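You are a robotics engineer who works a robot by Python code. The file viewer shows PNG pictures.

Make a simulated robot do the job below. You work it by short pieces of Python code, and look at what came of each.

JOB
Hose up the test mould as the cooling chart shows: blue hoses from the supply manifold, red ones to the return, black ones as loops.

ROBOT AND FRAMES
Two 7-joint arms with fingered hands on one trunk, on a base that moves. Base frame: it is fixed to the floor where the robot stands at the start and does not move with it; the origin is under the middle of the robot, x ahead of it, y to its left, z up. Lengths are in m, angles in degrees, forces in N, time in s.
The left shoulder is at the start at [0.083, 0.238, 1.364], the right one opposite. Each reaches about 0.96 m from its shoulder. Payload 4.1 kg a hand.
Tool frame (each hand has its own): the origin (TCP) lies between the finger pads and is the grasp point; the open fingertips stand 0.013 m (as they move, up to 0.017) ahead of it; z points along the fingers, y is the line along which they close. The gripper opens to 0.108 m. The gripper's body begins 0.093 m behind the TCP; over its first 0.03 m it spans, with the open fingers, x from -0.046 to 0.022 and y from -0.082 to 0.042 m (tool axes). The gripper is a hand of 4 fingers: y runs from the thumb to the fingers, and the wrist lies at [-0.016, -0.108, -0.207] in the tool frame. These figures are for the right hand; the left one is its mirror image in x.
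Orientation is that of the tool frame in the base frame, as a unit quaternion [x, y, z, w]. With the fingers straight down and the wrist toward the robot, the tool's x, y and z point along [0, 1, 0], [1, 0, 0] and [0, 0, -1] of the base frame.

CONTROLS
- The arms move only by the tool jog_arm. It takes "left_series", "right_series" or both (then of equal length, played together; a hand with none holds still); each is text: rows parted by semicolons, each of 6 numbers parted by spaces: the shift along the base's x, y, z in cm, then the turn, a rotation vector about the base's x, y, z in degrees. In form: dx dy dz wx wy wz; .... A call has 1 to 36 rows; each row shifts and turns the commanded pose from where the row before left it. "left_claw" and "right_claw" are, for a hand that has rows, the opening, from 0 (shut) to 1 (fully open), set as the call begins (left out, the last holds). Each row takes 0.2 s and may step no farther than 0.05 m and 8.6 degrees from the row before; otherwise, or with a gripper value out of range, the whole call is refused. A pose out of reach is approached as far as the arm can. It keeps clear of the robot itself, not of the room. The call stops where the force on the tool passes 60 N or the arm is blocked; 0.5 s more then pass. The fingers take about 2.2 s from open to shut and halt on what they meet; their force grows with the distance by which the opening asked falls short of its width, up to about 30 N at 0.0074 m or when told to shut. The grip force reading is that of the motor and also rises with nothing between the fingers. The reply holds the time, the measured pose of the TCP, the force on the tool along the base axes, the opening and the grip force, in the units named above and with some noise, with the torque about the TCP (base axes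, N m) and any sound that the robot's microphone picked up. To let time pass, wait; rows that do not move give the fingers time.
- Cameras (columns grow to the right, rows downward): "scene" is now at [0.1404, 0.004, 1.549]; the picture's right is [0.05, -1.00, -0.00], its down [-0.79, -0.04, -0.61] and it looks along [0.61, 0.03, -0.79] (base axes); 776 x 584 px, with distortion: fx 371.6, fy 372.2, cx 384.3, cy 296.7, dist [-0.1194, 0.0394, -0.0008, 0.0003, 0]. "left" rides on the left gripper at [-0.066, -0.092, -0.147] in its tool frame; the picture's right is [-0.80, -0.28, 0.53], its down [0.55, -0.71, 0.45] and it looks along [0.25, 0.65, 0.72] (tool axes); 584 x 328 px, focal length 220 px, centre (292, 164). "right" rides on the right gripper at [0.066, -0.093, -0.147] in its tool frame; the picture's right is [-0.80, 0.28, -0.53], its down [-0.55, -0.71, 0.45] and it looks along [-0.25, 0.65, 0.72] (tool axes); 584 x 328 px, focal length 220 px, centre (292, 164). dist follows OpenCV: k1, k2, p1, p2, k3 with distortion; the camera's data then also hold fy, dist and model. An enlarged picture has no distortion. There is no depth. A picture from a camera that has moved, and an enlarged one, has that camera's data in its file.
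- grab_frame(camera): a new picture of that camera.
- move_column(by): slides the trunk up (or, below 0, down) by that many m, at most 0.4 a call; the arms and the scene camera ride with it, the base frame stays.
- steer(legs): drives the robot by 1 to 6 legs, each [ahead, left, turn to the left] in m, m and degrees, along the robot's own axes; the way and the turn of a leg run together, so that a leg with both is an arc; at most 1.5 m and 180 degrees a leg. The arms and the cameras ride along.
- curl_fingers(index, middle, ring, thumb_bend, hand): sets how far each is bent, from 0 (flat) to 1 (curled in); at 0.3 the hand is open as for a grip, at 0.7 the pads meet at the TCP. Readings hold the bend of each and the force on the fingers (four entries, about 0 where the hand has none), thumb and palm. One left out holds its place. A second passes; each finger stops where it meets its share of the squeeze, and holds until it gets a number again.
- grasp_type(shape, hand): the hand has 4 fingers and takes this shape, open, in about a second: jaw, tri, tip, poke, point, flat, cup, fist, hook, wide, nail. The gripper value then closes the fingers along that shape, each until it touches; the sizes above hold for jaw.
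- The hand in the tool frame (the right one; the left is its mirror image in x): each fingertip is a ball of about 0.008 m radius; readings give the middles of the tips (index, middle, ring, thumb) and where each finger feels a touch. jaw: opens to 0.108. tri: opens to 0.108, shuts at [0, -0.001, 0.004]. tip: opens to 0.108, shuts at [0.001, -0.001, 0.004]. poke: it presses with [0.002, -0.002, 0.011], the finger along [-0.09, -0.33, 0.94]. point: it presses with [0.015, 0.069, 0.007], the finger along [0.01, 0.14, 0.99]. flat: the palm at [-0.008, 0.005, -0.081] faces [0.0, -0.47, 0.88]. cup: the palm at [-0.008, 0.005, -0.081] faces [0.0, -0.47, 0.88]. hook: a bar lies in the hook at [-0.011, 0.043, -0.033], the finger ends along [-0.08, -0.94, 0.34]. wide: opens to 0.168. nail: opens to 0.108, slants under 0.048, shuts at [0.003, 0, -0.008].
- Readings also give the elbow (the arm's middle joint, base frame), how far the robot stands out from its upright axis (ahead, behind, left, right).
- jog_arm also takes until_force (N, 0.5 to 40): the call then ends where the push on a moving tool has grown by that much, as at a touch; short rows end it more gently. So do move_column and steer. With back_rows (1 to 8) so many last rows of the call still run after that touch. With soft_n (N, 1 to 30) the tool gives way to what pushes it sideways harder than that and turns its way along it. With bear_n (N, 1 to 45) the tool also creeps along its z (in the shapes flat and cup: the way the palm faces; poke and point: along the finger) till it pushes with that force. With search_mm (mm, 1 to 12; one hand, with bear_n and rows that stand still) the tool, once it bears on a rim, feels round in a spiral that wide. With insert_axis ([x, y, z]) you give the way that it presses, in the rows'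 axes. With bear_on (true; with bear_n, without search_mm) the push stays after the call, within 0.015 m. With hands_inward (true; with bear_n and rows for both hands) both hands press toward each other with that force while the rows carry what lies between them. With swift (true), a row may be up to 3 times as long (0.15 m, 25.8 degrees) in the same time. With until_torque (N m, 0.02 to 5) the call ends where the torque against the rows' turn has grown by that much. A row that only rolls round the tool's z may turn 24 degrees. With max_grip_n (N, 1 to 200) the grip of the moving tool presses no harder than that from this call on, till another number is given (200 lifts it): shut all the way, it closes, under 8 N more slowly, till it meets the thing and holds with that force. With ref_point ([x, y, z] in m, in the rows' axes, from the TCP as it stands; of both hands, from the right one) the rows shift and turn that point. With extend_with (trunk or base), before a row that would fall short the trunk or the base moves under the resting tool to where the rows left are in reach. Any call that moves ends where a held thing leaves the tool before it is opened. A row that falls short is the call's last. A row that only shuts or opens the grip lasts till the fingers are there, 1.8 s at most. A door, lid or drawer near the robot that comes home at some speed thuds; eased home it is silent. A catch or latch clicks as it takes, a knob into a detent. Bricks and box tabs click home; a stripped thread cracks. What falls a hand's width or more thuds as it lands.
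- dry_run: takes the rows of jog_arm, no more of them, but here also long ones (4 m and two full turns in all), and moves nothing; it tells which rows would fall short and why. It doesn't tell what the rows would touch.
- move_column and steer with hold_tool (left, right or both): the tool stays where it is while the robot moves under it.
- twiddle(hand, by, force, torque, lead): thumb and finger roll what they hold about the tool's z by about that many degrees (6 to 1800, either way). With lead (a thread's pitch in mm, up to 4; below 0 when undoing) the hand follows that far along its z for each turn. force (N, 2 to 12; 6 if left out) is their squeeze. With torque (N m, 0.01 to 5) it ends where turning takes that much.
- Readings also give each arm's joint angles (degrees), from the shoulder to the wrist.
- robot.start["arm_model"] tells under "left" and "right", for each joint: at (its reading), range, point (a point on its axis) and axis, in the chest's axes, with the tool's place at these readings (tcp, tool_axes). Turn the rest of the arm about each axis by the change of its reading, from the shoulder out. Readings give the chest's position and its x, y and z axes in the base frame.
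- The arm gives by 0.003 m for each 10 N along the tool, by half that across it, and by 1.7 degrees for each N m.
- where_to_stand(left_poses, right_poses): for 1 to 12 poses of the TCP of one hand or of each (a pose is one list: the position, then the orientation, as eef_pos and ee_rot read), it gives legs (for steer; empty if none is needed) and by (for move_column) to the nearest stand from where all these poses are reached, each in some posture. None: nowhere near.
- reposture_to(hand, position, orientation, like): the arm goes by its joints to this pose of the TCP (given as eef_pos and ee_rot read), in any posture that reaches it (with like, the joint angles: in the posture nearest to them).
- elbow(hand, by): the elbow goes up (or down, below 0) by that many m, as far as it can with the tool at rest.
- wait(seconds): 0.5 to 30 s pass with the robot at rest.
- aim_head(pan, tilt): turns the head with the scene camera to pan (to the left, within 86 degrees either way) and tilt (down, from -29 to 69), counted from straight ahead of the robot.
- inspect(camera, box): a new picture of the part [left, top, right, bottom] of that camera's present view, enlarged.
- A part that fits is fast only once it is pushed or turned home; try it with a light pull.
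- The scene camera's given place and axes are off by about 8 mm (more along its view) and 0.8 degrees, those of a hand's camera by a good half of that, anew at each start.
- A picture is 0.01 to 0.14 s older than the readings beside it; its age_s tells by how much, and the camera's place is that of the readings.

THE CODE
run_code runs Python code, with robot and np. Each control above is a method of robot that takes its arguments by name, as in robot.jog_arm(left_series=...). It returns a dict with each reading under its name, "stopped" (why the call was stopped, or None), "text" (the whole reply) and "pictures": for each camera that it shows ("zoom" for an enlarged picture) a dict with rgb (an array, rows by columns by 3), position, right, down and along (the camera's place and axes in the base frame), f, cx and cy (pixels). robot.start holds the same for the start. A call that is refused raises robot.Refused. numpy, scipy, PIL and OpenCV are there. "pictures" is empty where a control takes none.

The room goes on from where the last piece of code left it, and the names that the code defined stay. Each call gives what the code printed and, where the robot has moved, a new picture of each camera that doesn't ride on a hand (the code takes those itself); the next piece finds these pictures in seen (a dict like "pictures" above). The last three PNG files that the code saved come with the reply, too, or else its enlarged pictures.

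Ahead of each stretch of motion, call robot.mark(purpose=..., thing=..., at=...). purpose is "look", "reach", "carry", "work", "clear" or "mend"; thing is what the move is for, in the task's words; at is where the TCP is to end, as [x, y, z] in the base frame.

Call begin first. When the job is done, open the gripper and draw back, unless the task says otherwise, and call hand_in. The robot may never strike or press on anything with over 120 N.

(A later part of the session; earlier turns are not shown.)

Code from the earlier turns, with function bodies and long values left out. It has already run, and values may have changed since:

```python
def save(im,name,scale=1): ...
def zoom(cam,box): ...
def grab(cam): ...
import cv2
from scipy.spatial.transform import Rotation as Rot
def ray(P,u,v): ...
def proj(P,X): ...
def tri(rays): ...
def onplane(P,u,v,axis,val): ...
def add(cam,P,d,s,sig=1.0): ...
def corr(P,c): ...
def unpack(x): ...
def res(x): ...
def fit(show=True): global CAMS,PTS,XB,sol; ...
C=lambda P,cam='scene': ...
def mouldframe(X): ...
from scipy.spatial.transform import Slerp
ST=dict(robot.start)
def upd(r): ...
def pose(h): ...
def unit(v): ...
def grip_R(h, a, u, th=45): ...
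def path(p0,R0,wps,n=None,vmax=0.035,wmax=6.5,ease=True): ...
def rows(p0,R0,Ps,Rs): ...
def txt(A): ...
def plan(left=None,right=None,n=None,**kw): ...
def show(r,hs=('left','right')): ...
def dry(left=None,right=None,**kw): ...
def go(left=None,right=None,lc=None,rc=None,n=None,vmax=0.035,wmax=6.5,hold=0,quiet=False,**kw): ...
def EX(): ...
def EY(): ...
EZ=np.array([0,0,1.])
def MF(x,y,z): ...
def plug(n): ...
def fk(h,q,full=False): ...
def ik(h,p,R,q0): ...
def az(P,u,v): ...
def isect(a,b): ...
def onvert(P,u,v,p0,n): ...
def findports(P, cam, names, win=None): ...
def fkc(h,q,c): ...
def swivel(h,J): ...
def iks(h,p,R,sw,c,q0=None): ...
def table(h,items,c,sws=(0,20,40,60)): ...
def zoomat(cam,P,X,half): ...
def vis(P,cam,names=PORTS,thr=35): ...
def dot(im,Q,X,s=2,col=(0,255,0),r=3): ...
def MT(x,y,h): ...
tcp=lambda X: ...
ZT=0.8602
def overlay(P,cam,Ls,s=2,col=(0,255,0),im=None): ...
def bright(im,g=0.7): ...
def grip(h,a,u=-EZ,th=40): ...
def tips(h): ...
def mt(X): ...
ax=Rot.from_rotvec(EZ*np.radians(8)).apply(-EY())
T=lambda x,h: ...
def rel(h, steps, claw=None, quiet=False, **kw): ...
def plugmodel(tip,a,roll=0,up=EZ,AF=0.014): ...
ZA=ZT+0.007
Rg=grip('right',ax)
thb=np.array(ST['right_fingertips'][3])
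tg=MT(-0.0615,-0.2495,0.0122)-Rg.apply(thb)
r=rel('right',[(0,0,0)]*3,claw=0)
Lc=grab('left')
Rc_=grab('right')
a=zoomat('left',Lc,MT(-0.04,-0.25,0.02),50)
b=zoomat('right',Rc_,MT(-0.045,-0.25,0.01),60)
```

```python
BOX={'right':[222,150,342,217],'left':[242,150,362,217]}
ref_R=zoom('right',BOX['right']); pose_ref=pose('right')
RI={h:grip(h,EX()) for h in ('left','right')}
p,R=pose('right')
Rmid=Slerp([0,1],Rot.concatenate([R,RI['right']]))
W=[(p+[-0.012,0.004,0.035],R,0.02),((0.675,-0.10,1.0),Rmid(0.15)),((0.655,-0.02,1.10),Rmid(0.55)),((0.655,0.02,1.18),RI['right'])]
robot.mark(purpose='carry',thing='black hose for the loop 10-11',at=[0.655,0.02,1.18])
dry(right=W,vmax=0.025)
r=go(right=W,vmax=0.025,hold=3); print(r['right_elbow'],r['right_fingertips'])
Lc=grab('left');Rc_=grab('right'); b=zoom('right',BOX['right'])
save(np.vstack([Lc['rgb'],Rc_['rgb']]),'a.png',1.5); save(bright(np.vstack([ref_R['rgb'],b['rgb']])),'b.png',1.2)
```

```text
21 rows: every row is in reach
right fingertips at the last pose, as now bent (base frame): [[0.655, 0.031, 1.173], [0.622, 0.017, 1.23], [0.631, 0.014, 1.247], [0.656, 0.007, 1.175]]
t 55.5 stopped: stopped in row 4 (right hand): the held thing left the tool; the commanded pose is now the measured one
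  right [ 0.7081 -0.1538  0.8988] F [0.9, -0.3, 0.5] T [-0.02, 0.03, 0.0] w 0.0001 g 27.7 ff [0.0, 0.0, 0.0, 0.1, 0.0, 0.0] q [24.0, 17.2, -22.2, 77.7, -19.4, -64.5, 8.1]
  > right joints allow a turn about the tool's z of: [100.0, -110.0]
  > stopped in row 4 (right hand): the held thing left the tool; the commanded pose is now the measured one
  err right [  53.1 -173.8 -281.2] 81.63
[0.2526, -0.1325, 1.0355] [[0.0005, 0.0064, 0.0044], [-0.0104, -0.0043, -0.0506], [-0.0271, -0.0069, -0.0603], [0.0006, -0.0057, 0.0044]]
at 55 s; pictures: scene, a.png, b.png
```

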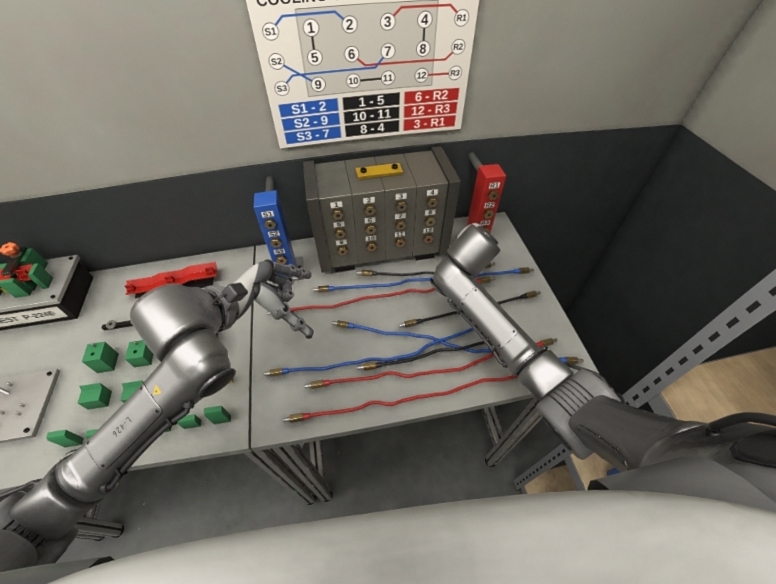

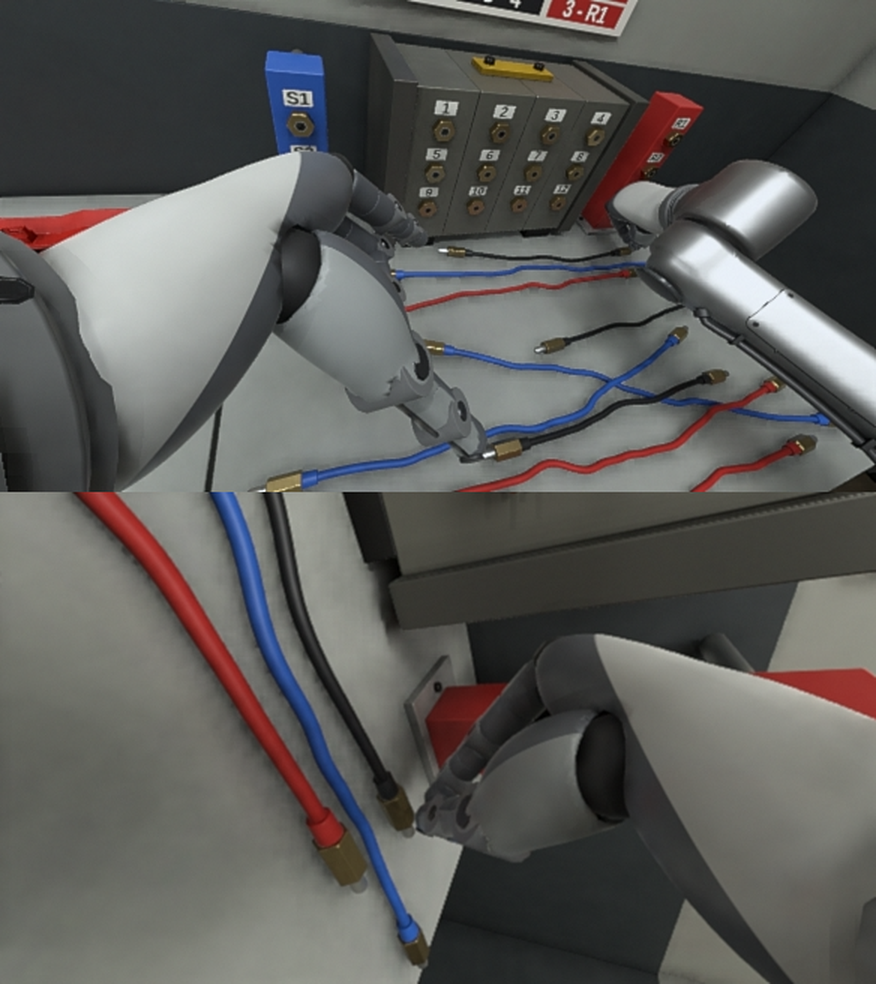

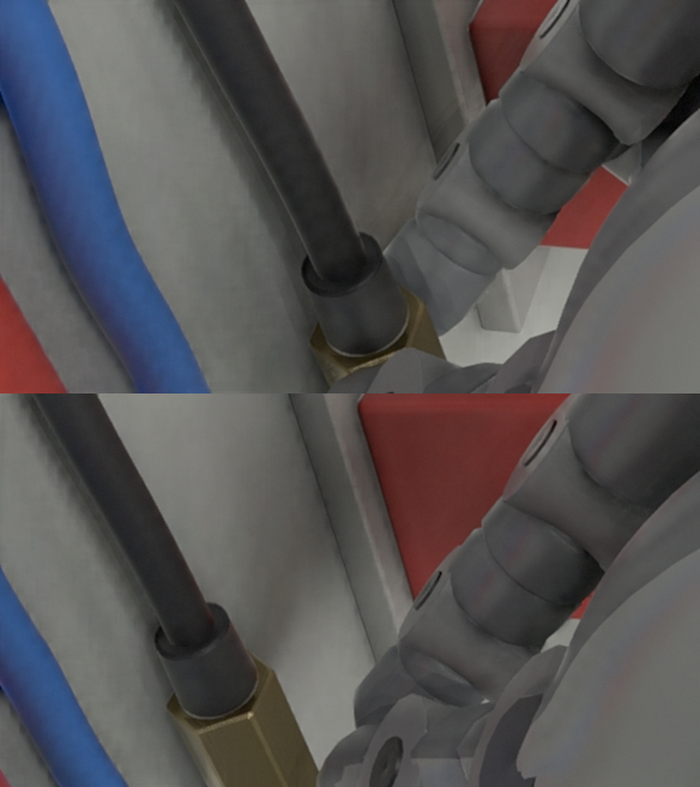

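```python
p,R=pose('right')
robot.mark(purpose='mend',thing='right plug of the black hose',at=list(p+[-0.025,0,0.008]))
r=go(right=[(p+[-0.025,0,0.008],R)],rc=0.3,quiet=True)
r=upd(robot.grasp_type(shape='nail',hand='right')); print(r['right_fingertips'],r['right_gripper_width'],r['right_finger forces'])
Rc_=grab('right'); b=zoomat('right',Rc_,MT(-0.04,-0.25,0.01),70); S3=grab('scene'); c=zoomat('scene',S3,MT(-0.04,-0.2,0.01),65)
save(bright(b['rgb']),'a.png',2); save(c['rgb'],'b.png')
```

```text
[[-0.0003, 0.0595, 0.0032], [-0.0104, -0.0043, -0.0506], [-0.0271, -0.0069, -0.0603], [-0.0069, -0.06, 0.0017]] 0.1048 [0.1, 0.0, 0.1, 0.0, 0.0, 0.0]
at 57 s; pictures: scene, a.png, b.png
```

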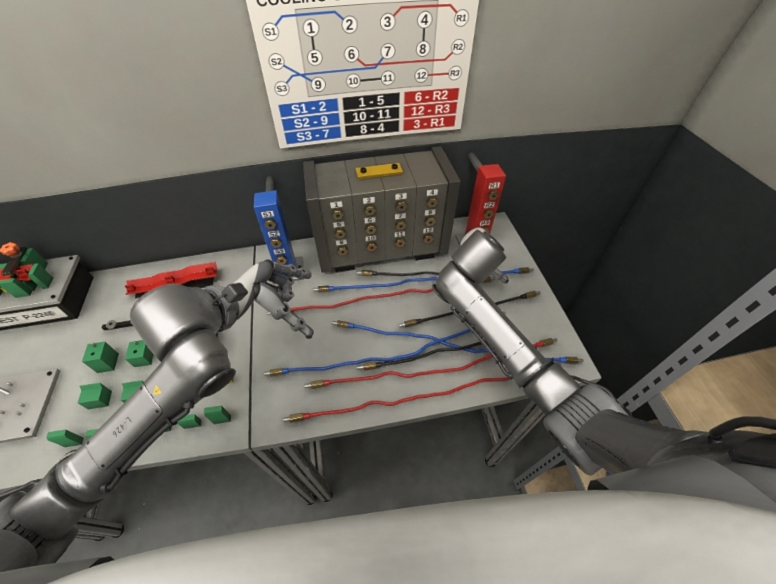

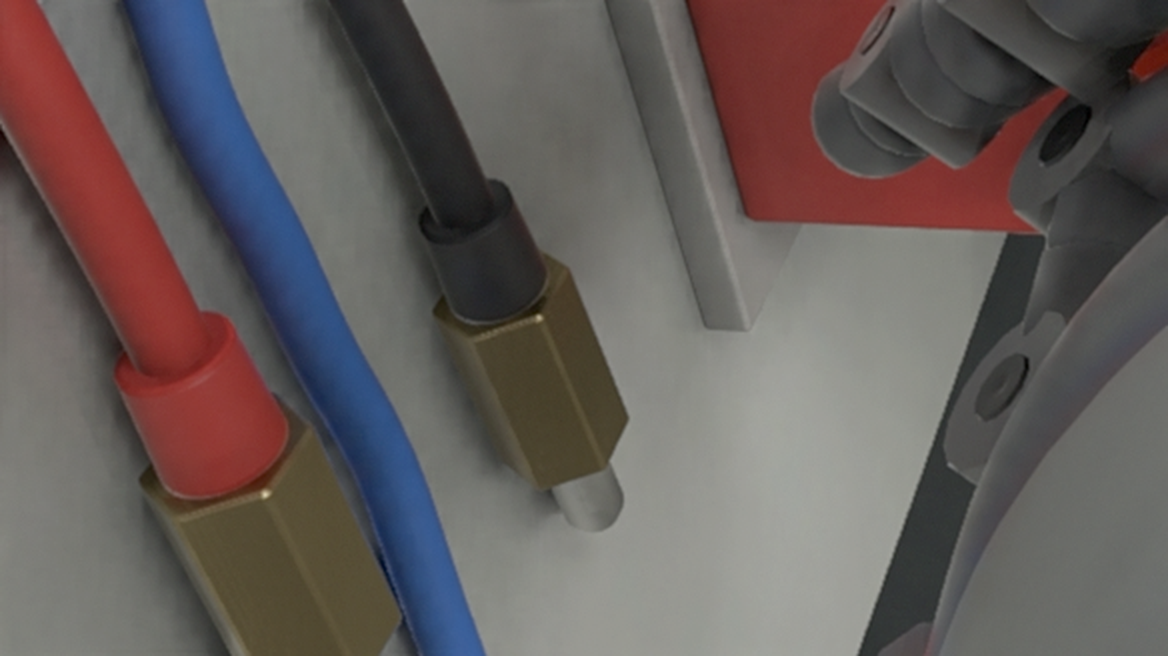

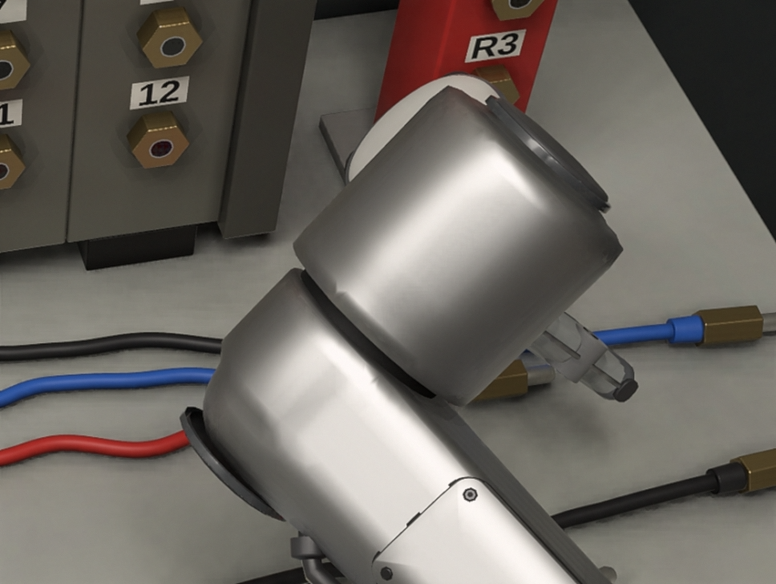

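```python
Q=C(b,'right'); cs=[onplane(Q,u/2,v/2,2,ZT+0.014) for u,v in [(474,336),(541,318),(535,487),(603,465)]]
for c_ in cs: print(mt(c_))
ctr=np.mean(cs,0); ctr[2]=ZA; axm=unit(cs[2]+cs[3]-cs[0]-cs[1]); print(mt(ctr),np.degrees(np.arctan2(axm@EX(),-axm@EY())))
Rg=grip('right',Rot.from_rotvec(EZ*np.radians(3)).apply(axm),th=38)
r=go(right=[(ctr+[-0.012,0,0.028],Rg)],rc=0.23,n=5,hold=5); print(r['right_fingertips'],[mt(t) for t in tips('right')])
Lc=grab('left');Rc_=grab('right')
a=zoomat('left',Lc,MT(-0.04,-0.25,0.03),50); b=zoomat('right',Rc_,MT(-0.045,-0.25,0.02),70)
save(bright(np.vstack([a['rgb'],b['rgb']])),'a.png',1.5)
```

```text
[-0.0641 -0.2288  0.014 ]
[-0.0525 -0.2365  0.014 ]
[-0.064 -0.251  0.014]
[-0.0511 -0.2607  0.014 ]
[-0.0579 -0.2443  0.007 ] 1.8834721971404689
t 59.7 stopped: None
  right [ 0.69   -0.1555  0.8939] F [0.2, -0.1, -0.6] T [0.03, -0.04, -0.02] w 0.0235 g 0.1 ff [0.1, 0.1, 0.0, 0.0, 0.1, 0.0] q [22.4, 16.1, -20.9, 79.5, -20.6, -67.4, 9.9]
  > left_mean force: [0.01, -0.01, -0.15]
  > right_mean force: [-0.17, 0.2, 0.01]
  > right joints allow a turn about the tool's z of: [100.0, -120.0]
  err right [ 1.6086  0.4966 -1.3   ] 0.39
[[0.0018, 0.0209, -0.0085], [-0.0104, -0.0043, -0.0506], [-0.0274, -0.0079, -0.0582], [-0.0002, -0.0205, -0.008]] [array([-0.0479, -0.2349,  0.0389]), array([-0.089 , -0.2402,  0.0405])]
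at 60 s; pictures: scene, a.png
```

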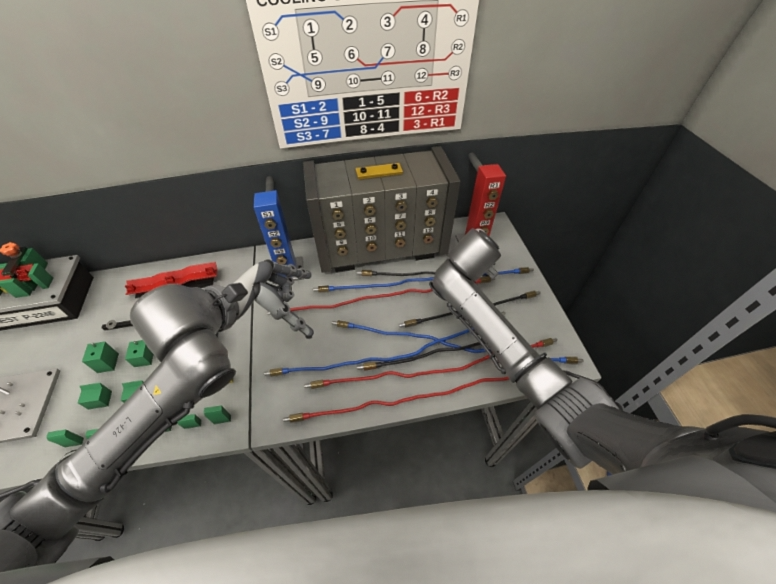

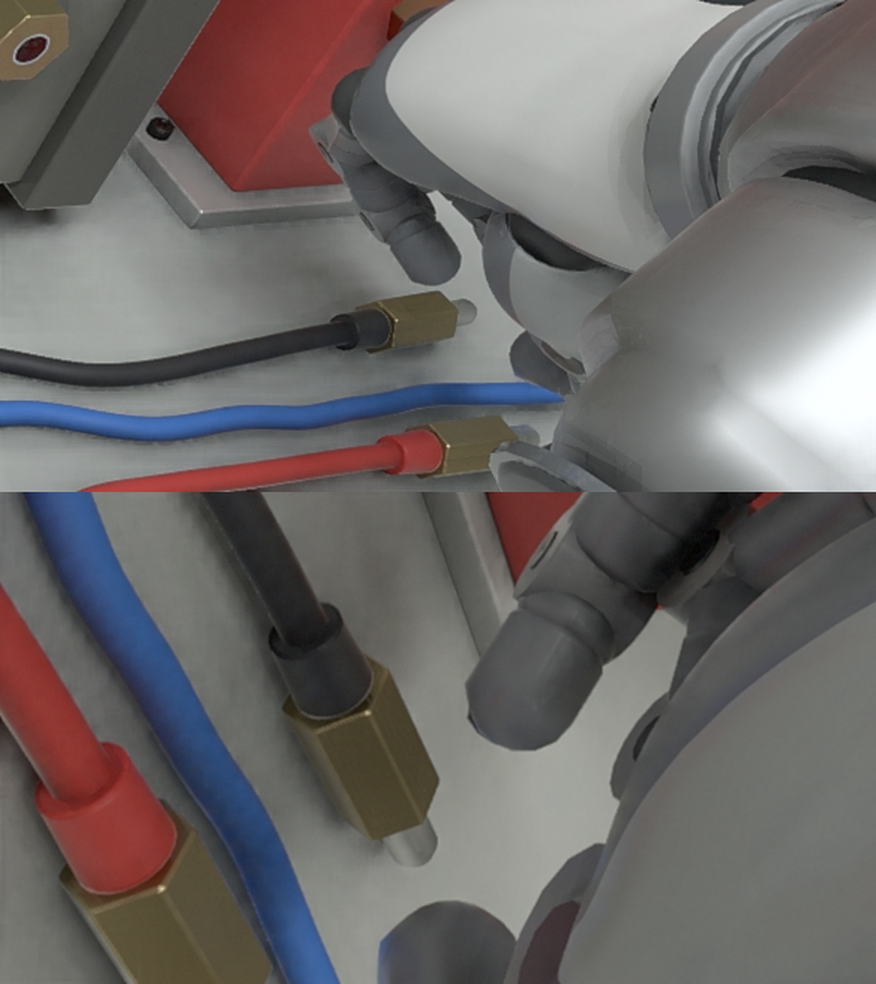

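```python
from scipy.optimize import minimize
def projs(Q,X):
    d=np.asarray(X)-Q['position']; z=d@Q['along']
    return np.c_[Q['cx']+Q['f']*(d@Q['right'])/z,Q['cy']+Q['f']*(d@Q['down'])/z]
def brassness(rgb):
    x=cv2.GaussianBlur(rgb.astype(np.float32),(0,0),0.8)+4
    r,g,b=x[...,0],x[...,1],x[...,2]
    s=(np.minimum(r,g*1.35)-b)/(r+g+b)*3
    red=np.clip((r/g-1.9)/0.4,0,1)
    return np.clip((s-0.25)/0.12,-1,1)*(1-red)-red
def plugpolys(Q,tip,a,roll,up=EZ,AF=0.014):
    a=unit(a);v=unit(up-a*(up@a));w=np.cross(a,v)
    def circ(s,r,n,ph=0):
        t=np.linspace(0,2*np.pi,n,endpoint=False)+ph; return tip-a*s+r*(np.outer(np.cos(t),w)+np.outer(np.sin(t),v))
    hull=lambda X:cv2.convexHull(np.round(projs(Q,X)*16).astype(np.int32))
    H=hull(np.vstack([circ(0.014,AF/3**.5,6,roll),circ(0.040,AF/3**.5,6,roll)]))
    s=(tip-Q['position'])@a
    occ=hull(np.vstack([circ(0.040,0.0055,16),circ(0.052,0.0055,16)])) if s>0.04 else (hull(np.vstack([circ(0.014,0.004,16),circ(0.002,0.004,16)])) if s<0.014 else None)
    return H,occ
def plugscore(views,tip,a,roll,up=EZ):
    tot=0
    for Q,B in views:
        H,occ=plugpolys(Q,tip,a,roll,up); m=np.zeros(B.shape,np.uint8)
        cv2.fillConvexPoly(m,H,255,cv2.LINE_AA,4)
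        if occ is not None: cv2.fillConvexPoly(m,occ,0,cv2.LINE_AA,4)
        sc=(np.linalg.norm(tip-Q['position'])/Q['f'])**2*1e6
        tot+=float((m*B).sum())/255*sc
    return tot
def fit_table_plug(pics,tip0,a0,freez=False):
    views=[(C(P,cam),brassness(P['rgb'])) for P,cam in pics]
    c0=tip0-a0*0.027; y0=np.arctan2(a0[1],a0[0])
    def mk(x):
        a=np.array([np.cos(y0+x[2]*0.03),np.sin(y0+x[2]*0.03),0]); c=np.array([c0[0]+x[0]*1e-3,c0[1]+x[1]*1e-3,ZA+(x[3]*1e-3 if freez else 0)]); return c+a*0.027,a
    f=lambda x:-plugscore(views,*mk(x),0)
    n=4 if freez else 3; x=np.zeros(n)
    for st in (4,1.5): x=minimize(f,x,method='Nelder-Mead',options={'initial_simplex':np.vstack([x,x+np.eye(n)*st]),'xatol':0.05,'fatol':0.05}).x
    t,a=mk(x); print('plug centre',mt(t-a*0.027),'yaw',round(np.degrees(np.arctan2(a@EY(),a@EX())),1),'score',round(-f(x))); return t,a
t0=MT(-0.05,-0.275,0.007)
for pics in ([(a,'left')],[(b,'right')]): fit_table_plug(pics,t0,-EY())
tK,aK=fit_table_plug([(a,'left'),(b,'right')],t0,-EY(),True)
Ls=plugmodel(tK,aK)
save(bright(np.vstack([overlay(a,'left',Ls),overlay(b,'right',Ls)])),'a.png')
```

```text
plug centre [-0.0464 -0.248   0.007 ] yaw -83.8 score 343
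plug centre [-0.0458 -0.2509  0.007 ] yaw -84.7 score 349
plug centre [-0.0444 -0.252   0.0054] yaw -84.1 score 658
at 60 s; pictures: a.png
```

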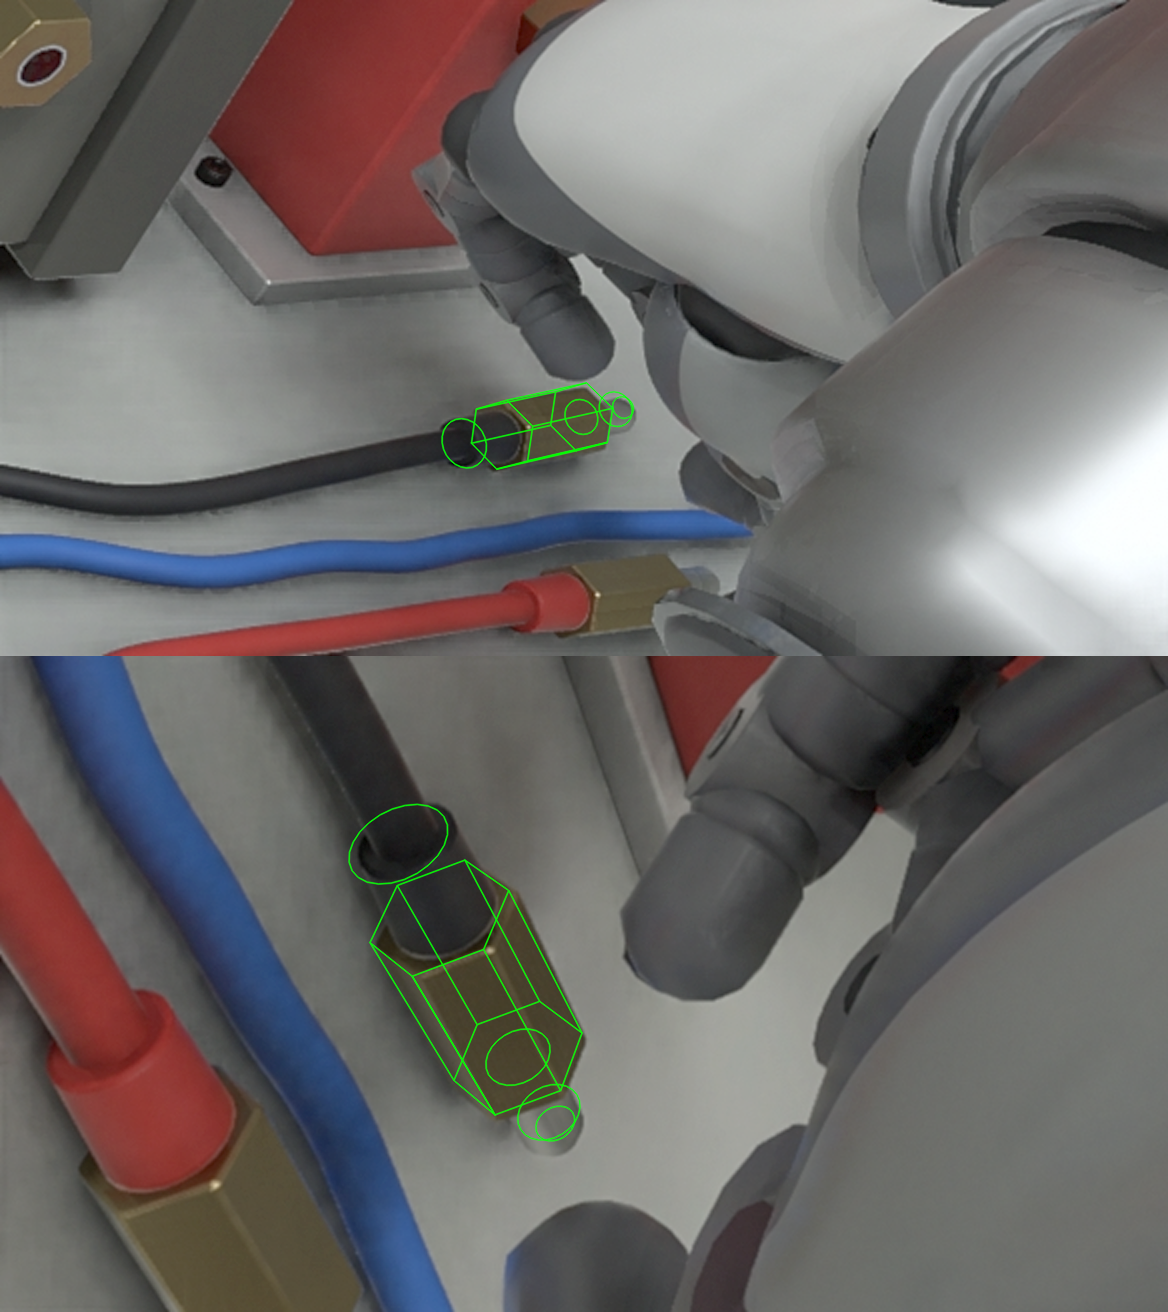

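```python
PCn={'right':np.array([0.0015,0,-0.008]),'left':np.array([-0.0015,0,-0.008])}
ctr=MT(-0.0435,-0.2495,0); Rg=grip('right',aK,th=38)
Tn=lambda h:ctr+[0,0,h]-Rg.apply(PCn['right'])
robot.mark(purpose='reach',thing='right plug of the black hose',at=list(Tn(0.008)))
r=go(right=[(Tn(0.022),Rg)],rc=0.19,n=4); print(r['right_fingertips'],[mt(t) for t in tips('right')])
r=go(right=[(Tn(0.003),Rg)],vmax=0.003,until_force=2.5); print(r['right_fingertips'],[mt(t) for t in tips('right')])
Lc=grab('left');Rc_=grab('right')
a=zoomat('left',Lc,MT(-0.04,-0.25,0.02),50); b=zoomat('right',Rc_,MT(-0.045,-0.25,0.01),70)
save(bright(np.vstack([a['rgb'],b['rgb']])),'a.png',1.5)
```

```text
t 60.8 stopped: None
  right [ 0.7145 -0.1647  0.8768] F [-1.1, 0.8, 1.2] T [0.01, -0.06, 0.09] w 0.0191 g 0.1 ff [1.3, 0.0, 0.0, 0.1, 0.1, 0.1] q [25.6, 16.5, -20.9, 71.2, -19.0, -61.7, 10.6]
  > right_touch: [[0.0006, 0.0534, -0.0382], -, -, -]
  > right joints allow a turn about the tool's z of: [90.0, -100.0]
  err right [-1.3054  1.9433 -0.0211] 0.23
[[0.002, 0.0184, -0.0071], [-0.0104, -0.0043, -0.0506], [-0.0274, -0.0079, -0.0582], [0.0001, -0.0191, -0.0083]] [array([-0.0264, -0.2458,  0.0205]), array([-0.0636, -0.2504,  0.0236])]
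t 62.1 stopped: stopped in row 4 (right hand): the force on the tool changed by as much as was asked; the commanded pose now lies on the row's line, as far along as the tool got
  right [ 0.7149 -0.167   0.8713] F [-1.7, 0.5, -0.4] T [-0.01, -0.01, 0.05] w 0.0194 g 0.1 ff [1.1, 0.0, 0.0, 0.0, 0.1, 0.0] q [25.4, 16.5, -21.0, 70.7, -19.3, -60.9, 11.0]
  > right_touch: [[-0.0003, 0.0546, -0.04], -, -, -]
  > right joints allow a turn about the tool's z of: [80.0, -100.0]
  > stopped in row 4 (right hand): the force on the tool changed by as much as was asked; the commanded pose now lies on the row's line, as far along as the tool got
  err right [-0.9054 -0.3567 13.4789] 0.05
[[0.002, 0.0184, -0.0071], [-0.0104, -0.0043, -0.0506], [-0.0274, -0.0079, -0.0582], [0.0001, -0.0191, -0.0083]] [array([-0.0261, -0.2481,  0.015 ]), array([-0.0633, -0.2527,  0.018 ])]
at 62 s; pictures: scene, a.png
```

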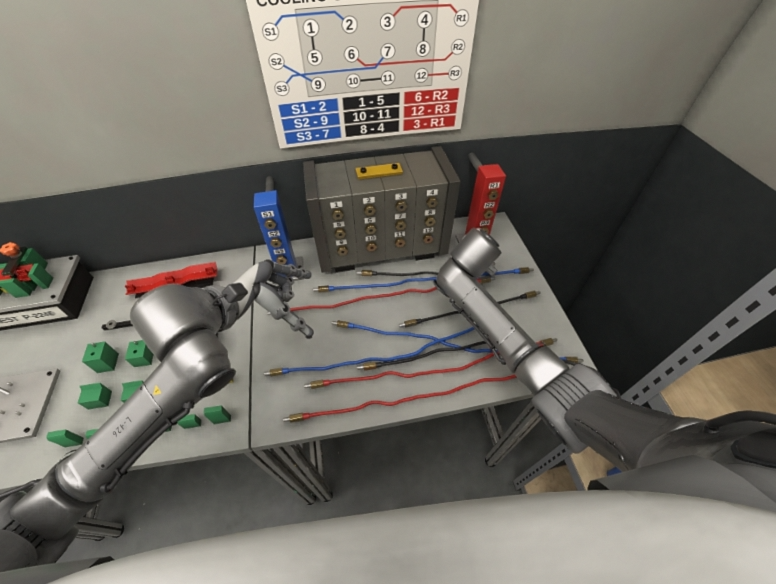

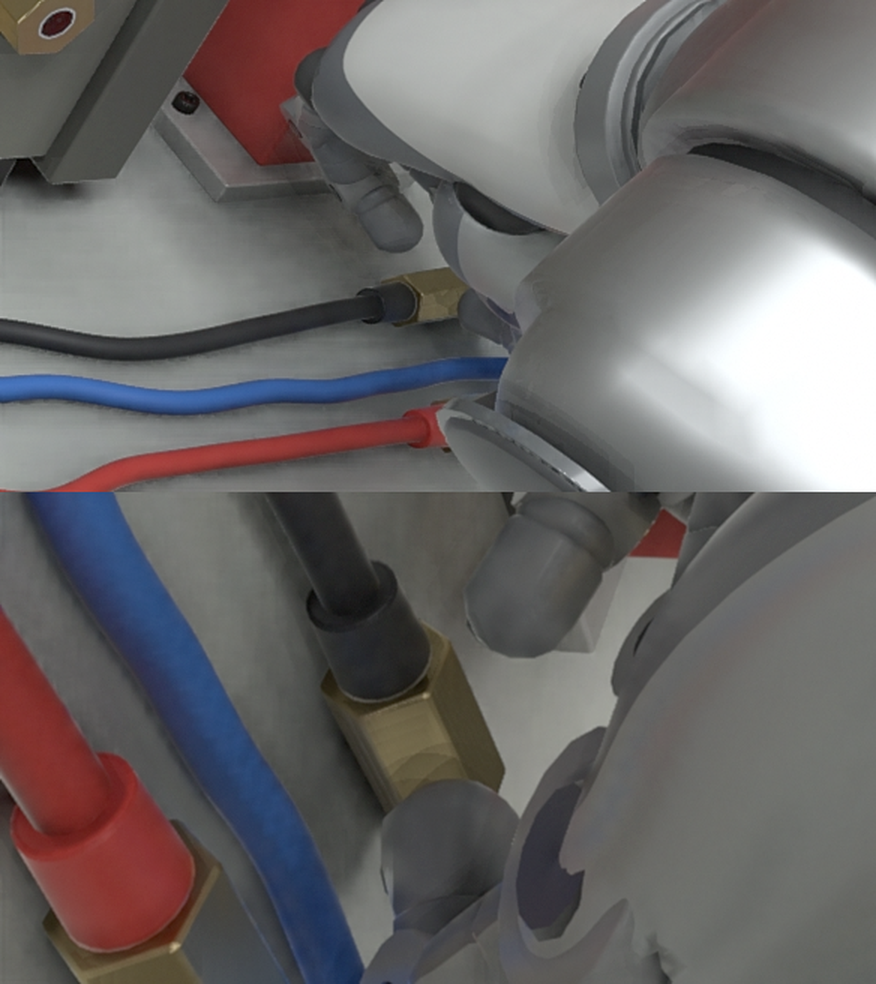

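```python
PN={'right':unit([0.035,1,0.04]),'left':unit([-0.035,1,0.04])}
Rg=grip('right',Rot.from_rotvec(EZ*np.radians(5)).apply(aK),th=38); ctr=MT(-0.0448,-0.250,0)
r=go(right=[(Tn(0.0155),Rg)],n=2,quiet=True)
r=go(right=[(Tn(0.003),Rg)],vmax=0.003,until_force=3.5); print(r['right_fingertips'],[mt(t) for t in tips('right')])
Lc=grab('left');Rc_=grab('right')
a=zoomat('left',Lc,MT(-0.04,-0.25,0.02),50); b=zoomat('right',Rc_,MT(-0.045,-0.25,0.01),70)
save(bright(np.vstack([a['rgb'],b['rgb']])),'a.png',1.5)
```

```text
t 64.3 stopped: stopped in row 5 (right hand): the force on the tool changed by as much as was asked; the commanded pose now lies on the row's line, as far along as the tool got
  right [ 0.7152 -0.1663  0.8662] F [-0.4, 0.7, 1.8] T [0.04, 0.05, 0.02] w 0.0214 g 0.0 ff [0.0, 0.0, 0.0, 0.0, 0.0, 0.0] q [22.3, 18.0, -21.3, 73.2, -19.7, -53.8, 11.1]
  > right joints allow a turn about the tool's z of: [100.0, -110.0]
  > stopped in row 5 (right hand): the force on the tool changed by as much as was asked; the commanded pose now lies on the row's line, as far along as the tool got
  err right [-0.248   0.717   8.3735] 0.36
[[0.002, 0.0184, -0.0071], [-0.0104, -0.0043, -0.0506], [-0.0274, -0.0079, -0.0582], [0.0002, -0.019, -0.0092]] [array([-0.0268, -0.246 ,  0.0113]), array([-0.0637, -0.2531,  0.0122])]
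at 64 s; pictures: scene, a.png
```

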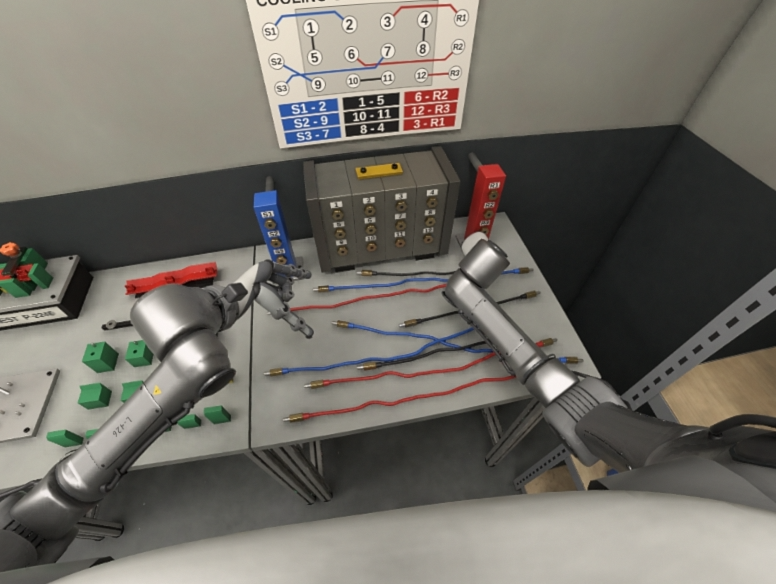

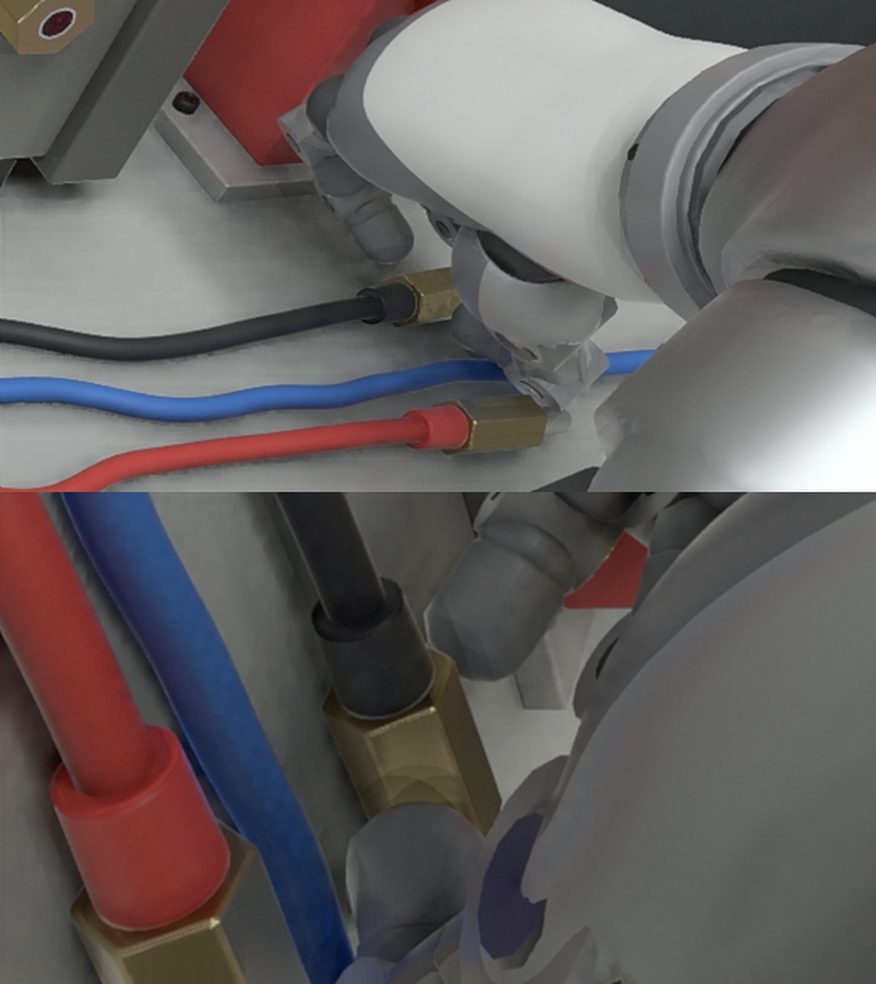

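```python
r=rel('right',[(1.5,0,1),(2,0,0),(0,0,0)],claw=0.155,quiet=True); print(r['right_fingertips'],[mt(t) for t in tips('right')],r['right_force'])
r=rel('right',[(0,0,-1.5)]*6,until_force=3.5); print(r['right_fingertips'],[mt(t) for t in tips('right')])
Lc=grab('left');Rc_=grab('right')
a=zoomat('left',Lc,MT(-0.04,-0.25,0.02),50); b=zoomat('right',Rc_,MT(-0.045,-0.25,0.01),70)
save(bright(np.vstack([a['rgb'],b['rgb']])),'a.png',1.5)
```

```text
[[0.0031, 0.0157, -0.0074], [-0.0104, -0.0043, -0.0506], [-0.0272, -0.0084, -0.0596], [0.0013, -0.0169, -0.0079]] [array([-0.0266, -0.2454,  0.0106]), array([-0.0585, -0.2524,  0.0104])] [-0.7, 0.1, 1.6]
t 66.7 stopped: stopped in row 4 (right hand): the force on the tool changed by as much as was asked; the commanded pose now lies on the row's line, as far along as the tool got
  right [ 0.718  -0.1667  0.8669] F [-0.2, -0.5, 3.0] T [-0.02, 0.07, 0.05] w 0.0164 g 0.1 ff [0.0, 0.1, 0.0, 0.1, 0.1, 0.0] q [22.7, 17.9, -21.3, 72.3, -19.7, -53.4, 11.1]
  > right joints allow a turn about the tool's z of: [90.0, -110.0]
  > stopped in row 4 (right hand): the force on the tool changed by as much as was asked; the commanded pose now lies on the row's line, as far along as the tool got
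[[0.0031, 0.0157, -0.0074], [-0.0104, -0.0043, -0.0506], [-0.0269, -0.0081, -0.0589], [0.001, -0.0167, -0.0093]] [array([-0.0269, -0.246 ,  0.0114]), array([-0.0587, -0.2525,  0.0126])]
at 67 s; pictures: scene, a.png
```

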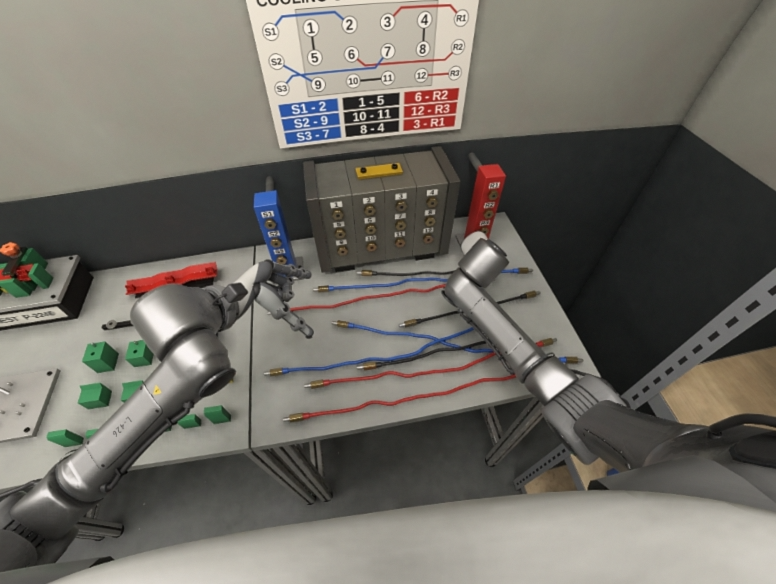

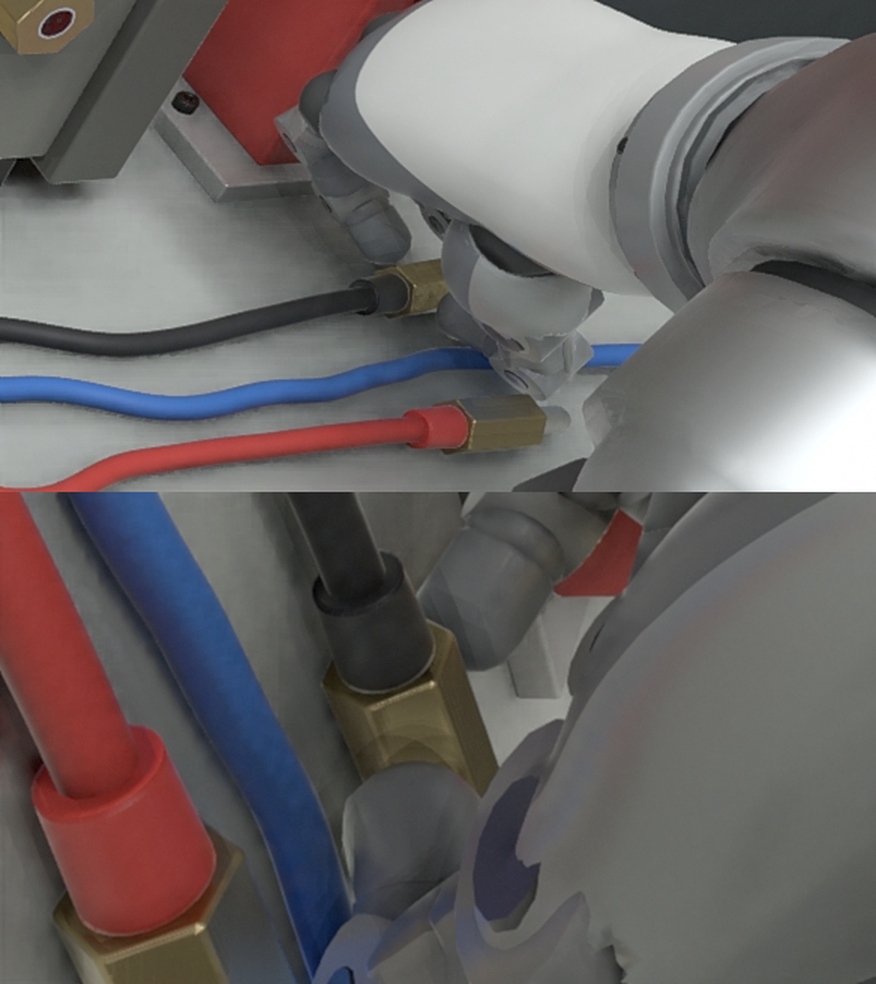

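```python
robot.mark(purpose='mend',thing='push the blue hose away from the black plug',at=list(pose('right')[0]-EX()*0.01))
r=rel('right',[(-2,0,-0.5),(-3,0,0),(-3,0,0),(-2.5,0,0),(0,0,0)],claw=0.34); print(r['right_fingertips'],[mt(t) for t in tips('right')])
r=rel('right',[(0,0,4),(0,0,2)],quiet=True)
r=rel('right',[(3,0,0),(4,0,0),(2.5,0,0),(0,0,0)],claw=0.17); print(r['right_fingertips'],[mt(t) for t in tips('right')])
Lc=grab('left');Rc_=grab('right')
a=zoomat('left',Lc,MT(-0.05,-0.25,0.02),50); b=zoomat('right',Rc_,MT(-0.055,-0.25,0.01),80)
save(bright(np.vstack([a['rgb'],b['rgb']])),'a.png',1.5)
```

```text
t 68.2 stopped: None
  right [ 0.7069 -0.1679  0.8646] F [-0.1, 0.8, 3.0] T [0.0, 0.11, 0.0] w 0.0396 g 0.0 ff [0.0, 0.0, 0.0, 0.0, 0.4, 0.0] q [21.2, 18.0, -21.2, 74.5, -20.0, -54.2, 11.0]
  > right_touch: [-, -, -, [0.0028, -0.0536, -0.0129]]
  > right joints allow a turn about the tool's z of: [100.0, -110.0]
[[0.0009, 0.0257, -0.0076], [-0.0104, -0.0043, -0.0506], [-0.0269, -0.0081, -0.0589], [-0.001, -0.0302, -0.0088]] [array([-0.028 , -0.2465,  0.0111]), array([-0.0828, -0.2575,  0.0105])]
t 70.3 stopped: None
  right [ 0.7174 -0.1659  0.8691] F [-0.4, 0.0, 0.7] T [-0.02, 0.0, 0.03] w 0.0162 g 0.1 ff [0.0, 0.1, 0.0, 0.0, 0.3, 0.0] q [22.6, 17.9, -21.1, 73.2, -19.6, -54.0, 10.8]
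  > right joints allow a turn about the tool's z of: [100.0, -110.0]
[[0.0027, 0.0129, -0.0087], [-0.01, -0.0043, -0.0518], [-0.0267, -0.0088, -0.0607], [0.0007, -0.0134, -0.0103]] [array([-0.0303, -0.2453,  0.0148]), array([-0.0562, -0.2507,  0.0159])]
at 70 s; pictures: scene, a.png
```

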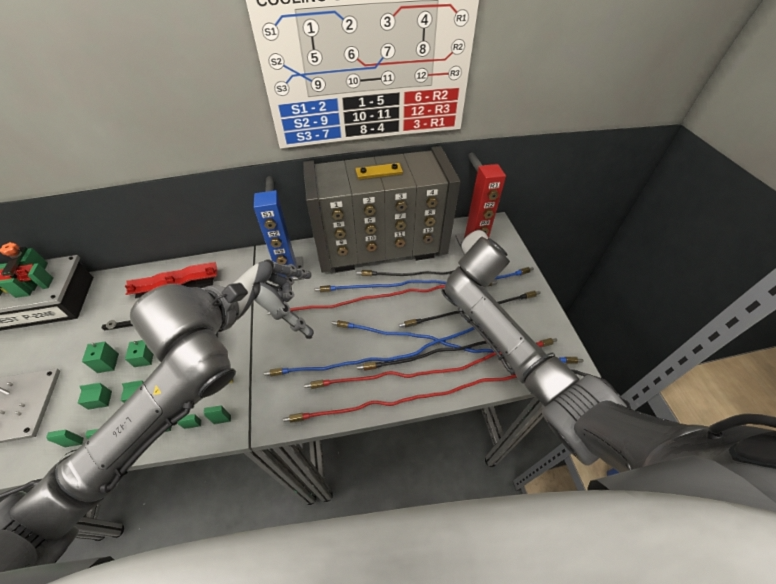

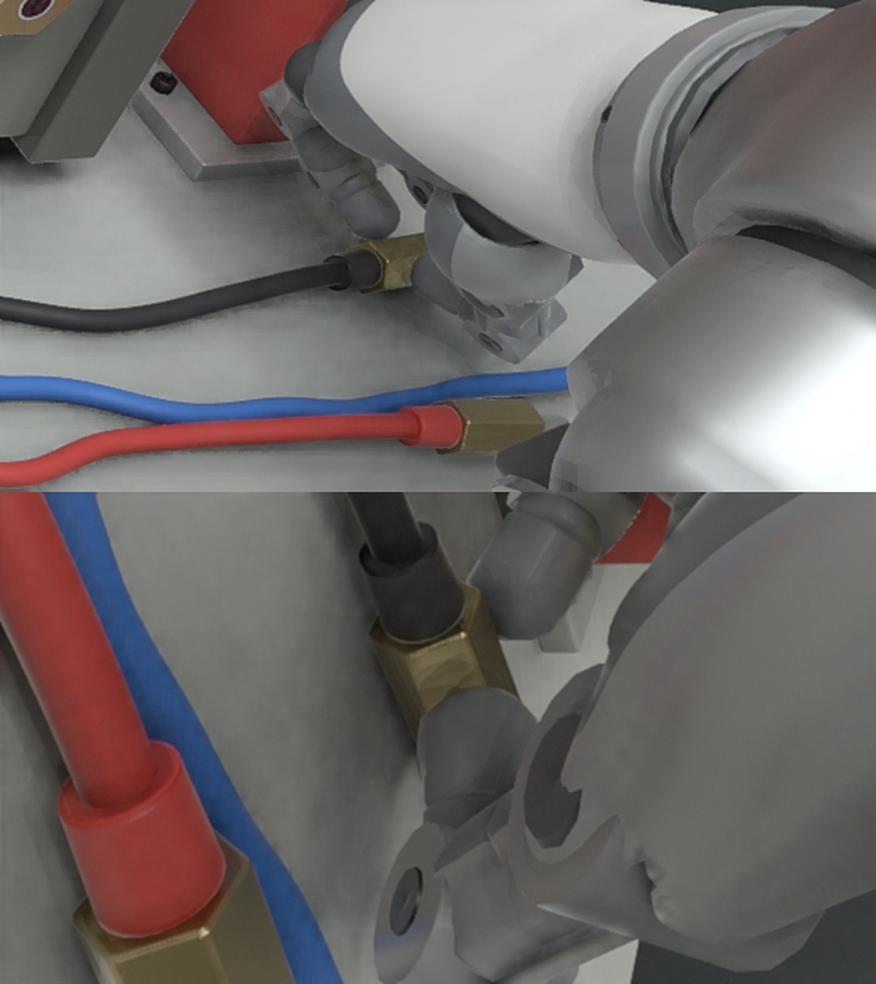

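```python
robot.mark(purpose='reach',thing='right plug of the black hose',at=list(Tn(0.008)))
r=rel('right',[(-0.5,0,0),(-0.5,0,-1)]+[(0,0,-1.5)]*8,claw=0.215,until_force=3.5); print(r['right_fingertips'],[mt(t) for t in tips('right')])
b0=zoom('right',[222,170,342,237])
save(bright(b0['rgb']),'a.png',1.5)
```

```text
t 72.6 stopped: stopped in row 8 (right hand): the force on the tool changed by as much as was asked; the commanded pose now lies on the row's line, as far along as the tool got
  right [ 0.7163 -0.1668  0.8634] F [0.0, -0.4, 1.8] T [-0.01, -0.01, -0.02] w 0.0241 g 0.0 ff [0.1, 0.0, 0.0, 0.1, 0.7, 0.0] q [22.4, 17.8, -21.1, 72.4, -20.0, -53.2, 11.2]
  > right_touch: [-, -, -, [0.0052, -0.0162, 0.0001]]
  > right joints allow a turn about the tool's z of: [90.0, -110.0]
  > stopped in row 8 (right hand): the force on the tool changed by as much as was asked; the commanded pose now lies on the row's line, as far along as the tool got
[[0.0024, 0.0189, -0.0082], [-0.0084, -0.0049, -0.0512], [-0.0268, -0.0087, -0.0598], [0.0002, -0.0199, -0.0106]] [array([-0.0255, -0.2456,  0.0092]), array([-0.0637, -0.253 ,  0.0104])]
at 73 s; pictures: scene, a.png
```

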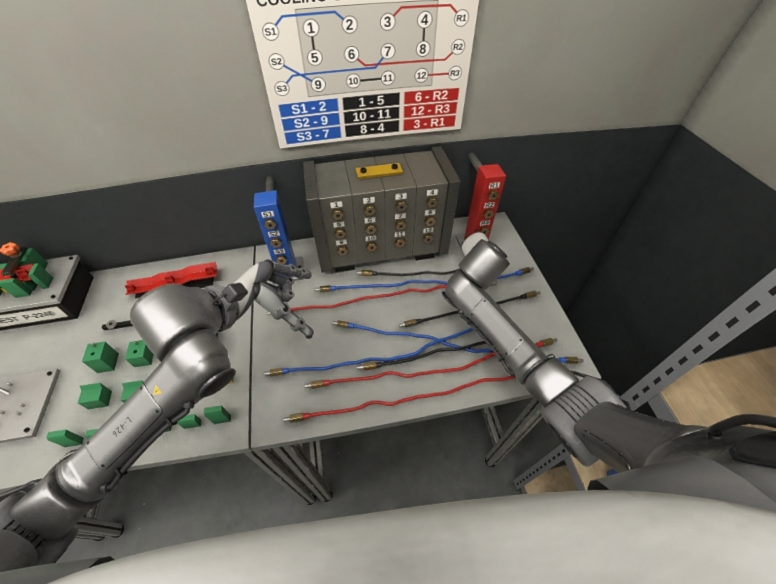

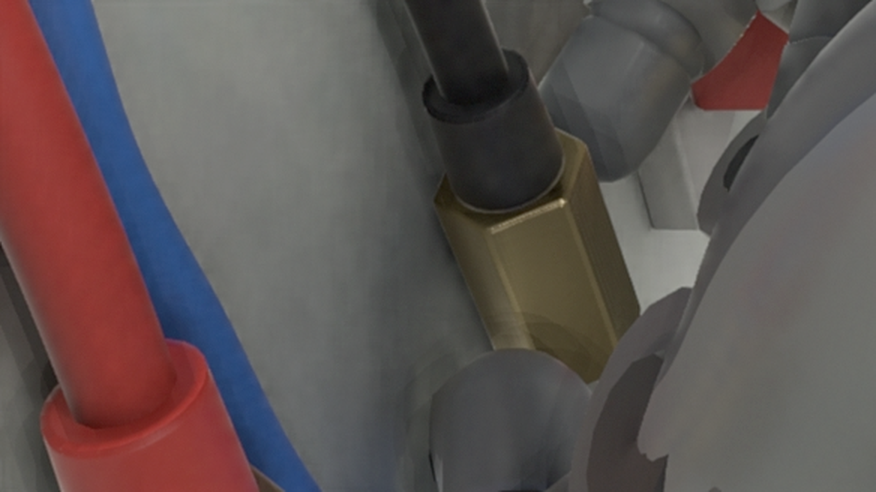

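```python
r=rel('right',[(0,0,-1),(0,0,0),(0,0,0)],claw=0,max_grip_n=6,bear_n=3); print(r['right_fingertips'],[mt(t) for t in tips('right')])
b1=zoom('right',[222,170,342,237])
robot.mark(purpose='carry',thing='black hose for the loop 10-11',at=[0.655,0.02,1.18])
r=rel('right',[(0,0,4),(-1,0,8),(-4,0,8),(0,0,0),(0,0,0)]); print(r['right_fingertips'],[mt(t) for t in tips('right')])
b2=zoom('right',[222,170,342,237])
save(bright(np.vstack([b1['rgb'],b2['rgb']])),'a.png',1.5)
Lc=grab('left'); a=zoomat('left',Lc,MT(-0.05,-0.25,0.03),45); save(bright(a['rgb']),'b.png',1.5)
```

```text
t 73.7 stopped: None
  right [ 0.7162 -0.1667  0.8635] F [-0.2, -0.4, 3.1] T [-0.01, 0.05, -0.03] w 0.0137 g 5.9 ff [4.1, 0.0, 0.1, 0.0, 6.5, 0.1] q [22.4, 17.7, -21.1, 72.3, -20.0, -53.1, 11.2]
  > left_mean force: [-0.1, 0.07, -0.31]
  > right_mean force: [-0.38, -0.81, 3.47]
  > right_touch: [[0.0038, 0.0084, -0.0069], -, -, [0.0014, -0.0101, -0.0027]]
  > right joints allow a turn about the tool's z of: [90.0, -110.0]
[[0.0031, 0.0123, -0.0078], [-0.0092, -0.0046, -0.054], [-0.026, -0.0088, -0.0619], [0.0016, -0.0147, -0.009]] [array([-0.0321, -0.2463,  0.0082]), array([-0.0586, -0.2518,  0.0087])]
t 74.8 stopped: None
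  right [ 0.7105 -0.1669  0.8831] F [0.5, 0.4, -0.3] T [-0.01, 0.0, 0.02] w 0.0122 g 3.2 ff [1.8, 0.0, 0.0, 0.1, 2.1, 0.1] q [21.7, 18.4, -20.7, 77.0, -18.5, -56.4, 9.2]
  > left_mean force: [0.34, -0.16, -0.19]
  > right_mean force: [0.09, 0.31, -0.38]
  > right_touch: [[0.0029, 0.0073, -0.0058], -, -, [-0.0006, -0.0085, -0.0036]]
  > right joints allow a turn about the tool's z of: [100.0, -120.0]
[[0.0025, 0.0132, -0.0066], [-0.0098, -0.0043, -0.0586], [-0.0274, -0.0061, -0.0673], [0.0011, -0.0139, -0.0083]] [array([-0.0367, -0.2473,  0.0273]), array([-0.0634, -0.2524,  0.0281])]
at 75 s; pictures: scene, a.png, b.png
```

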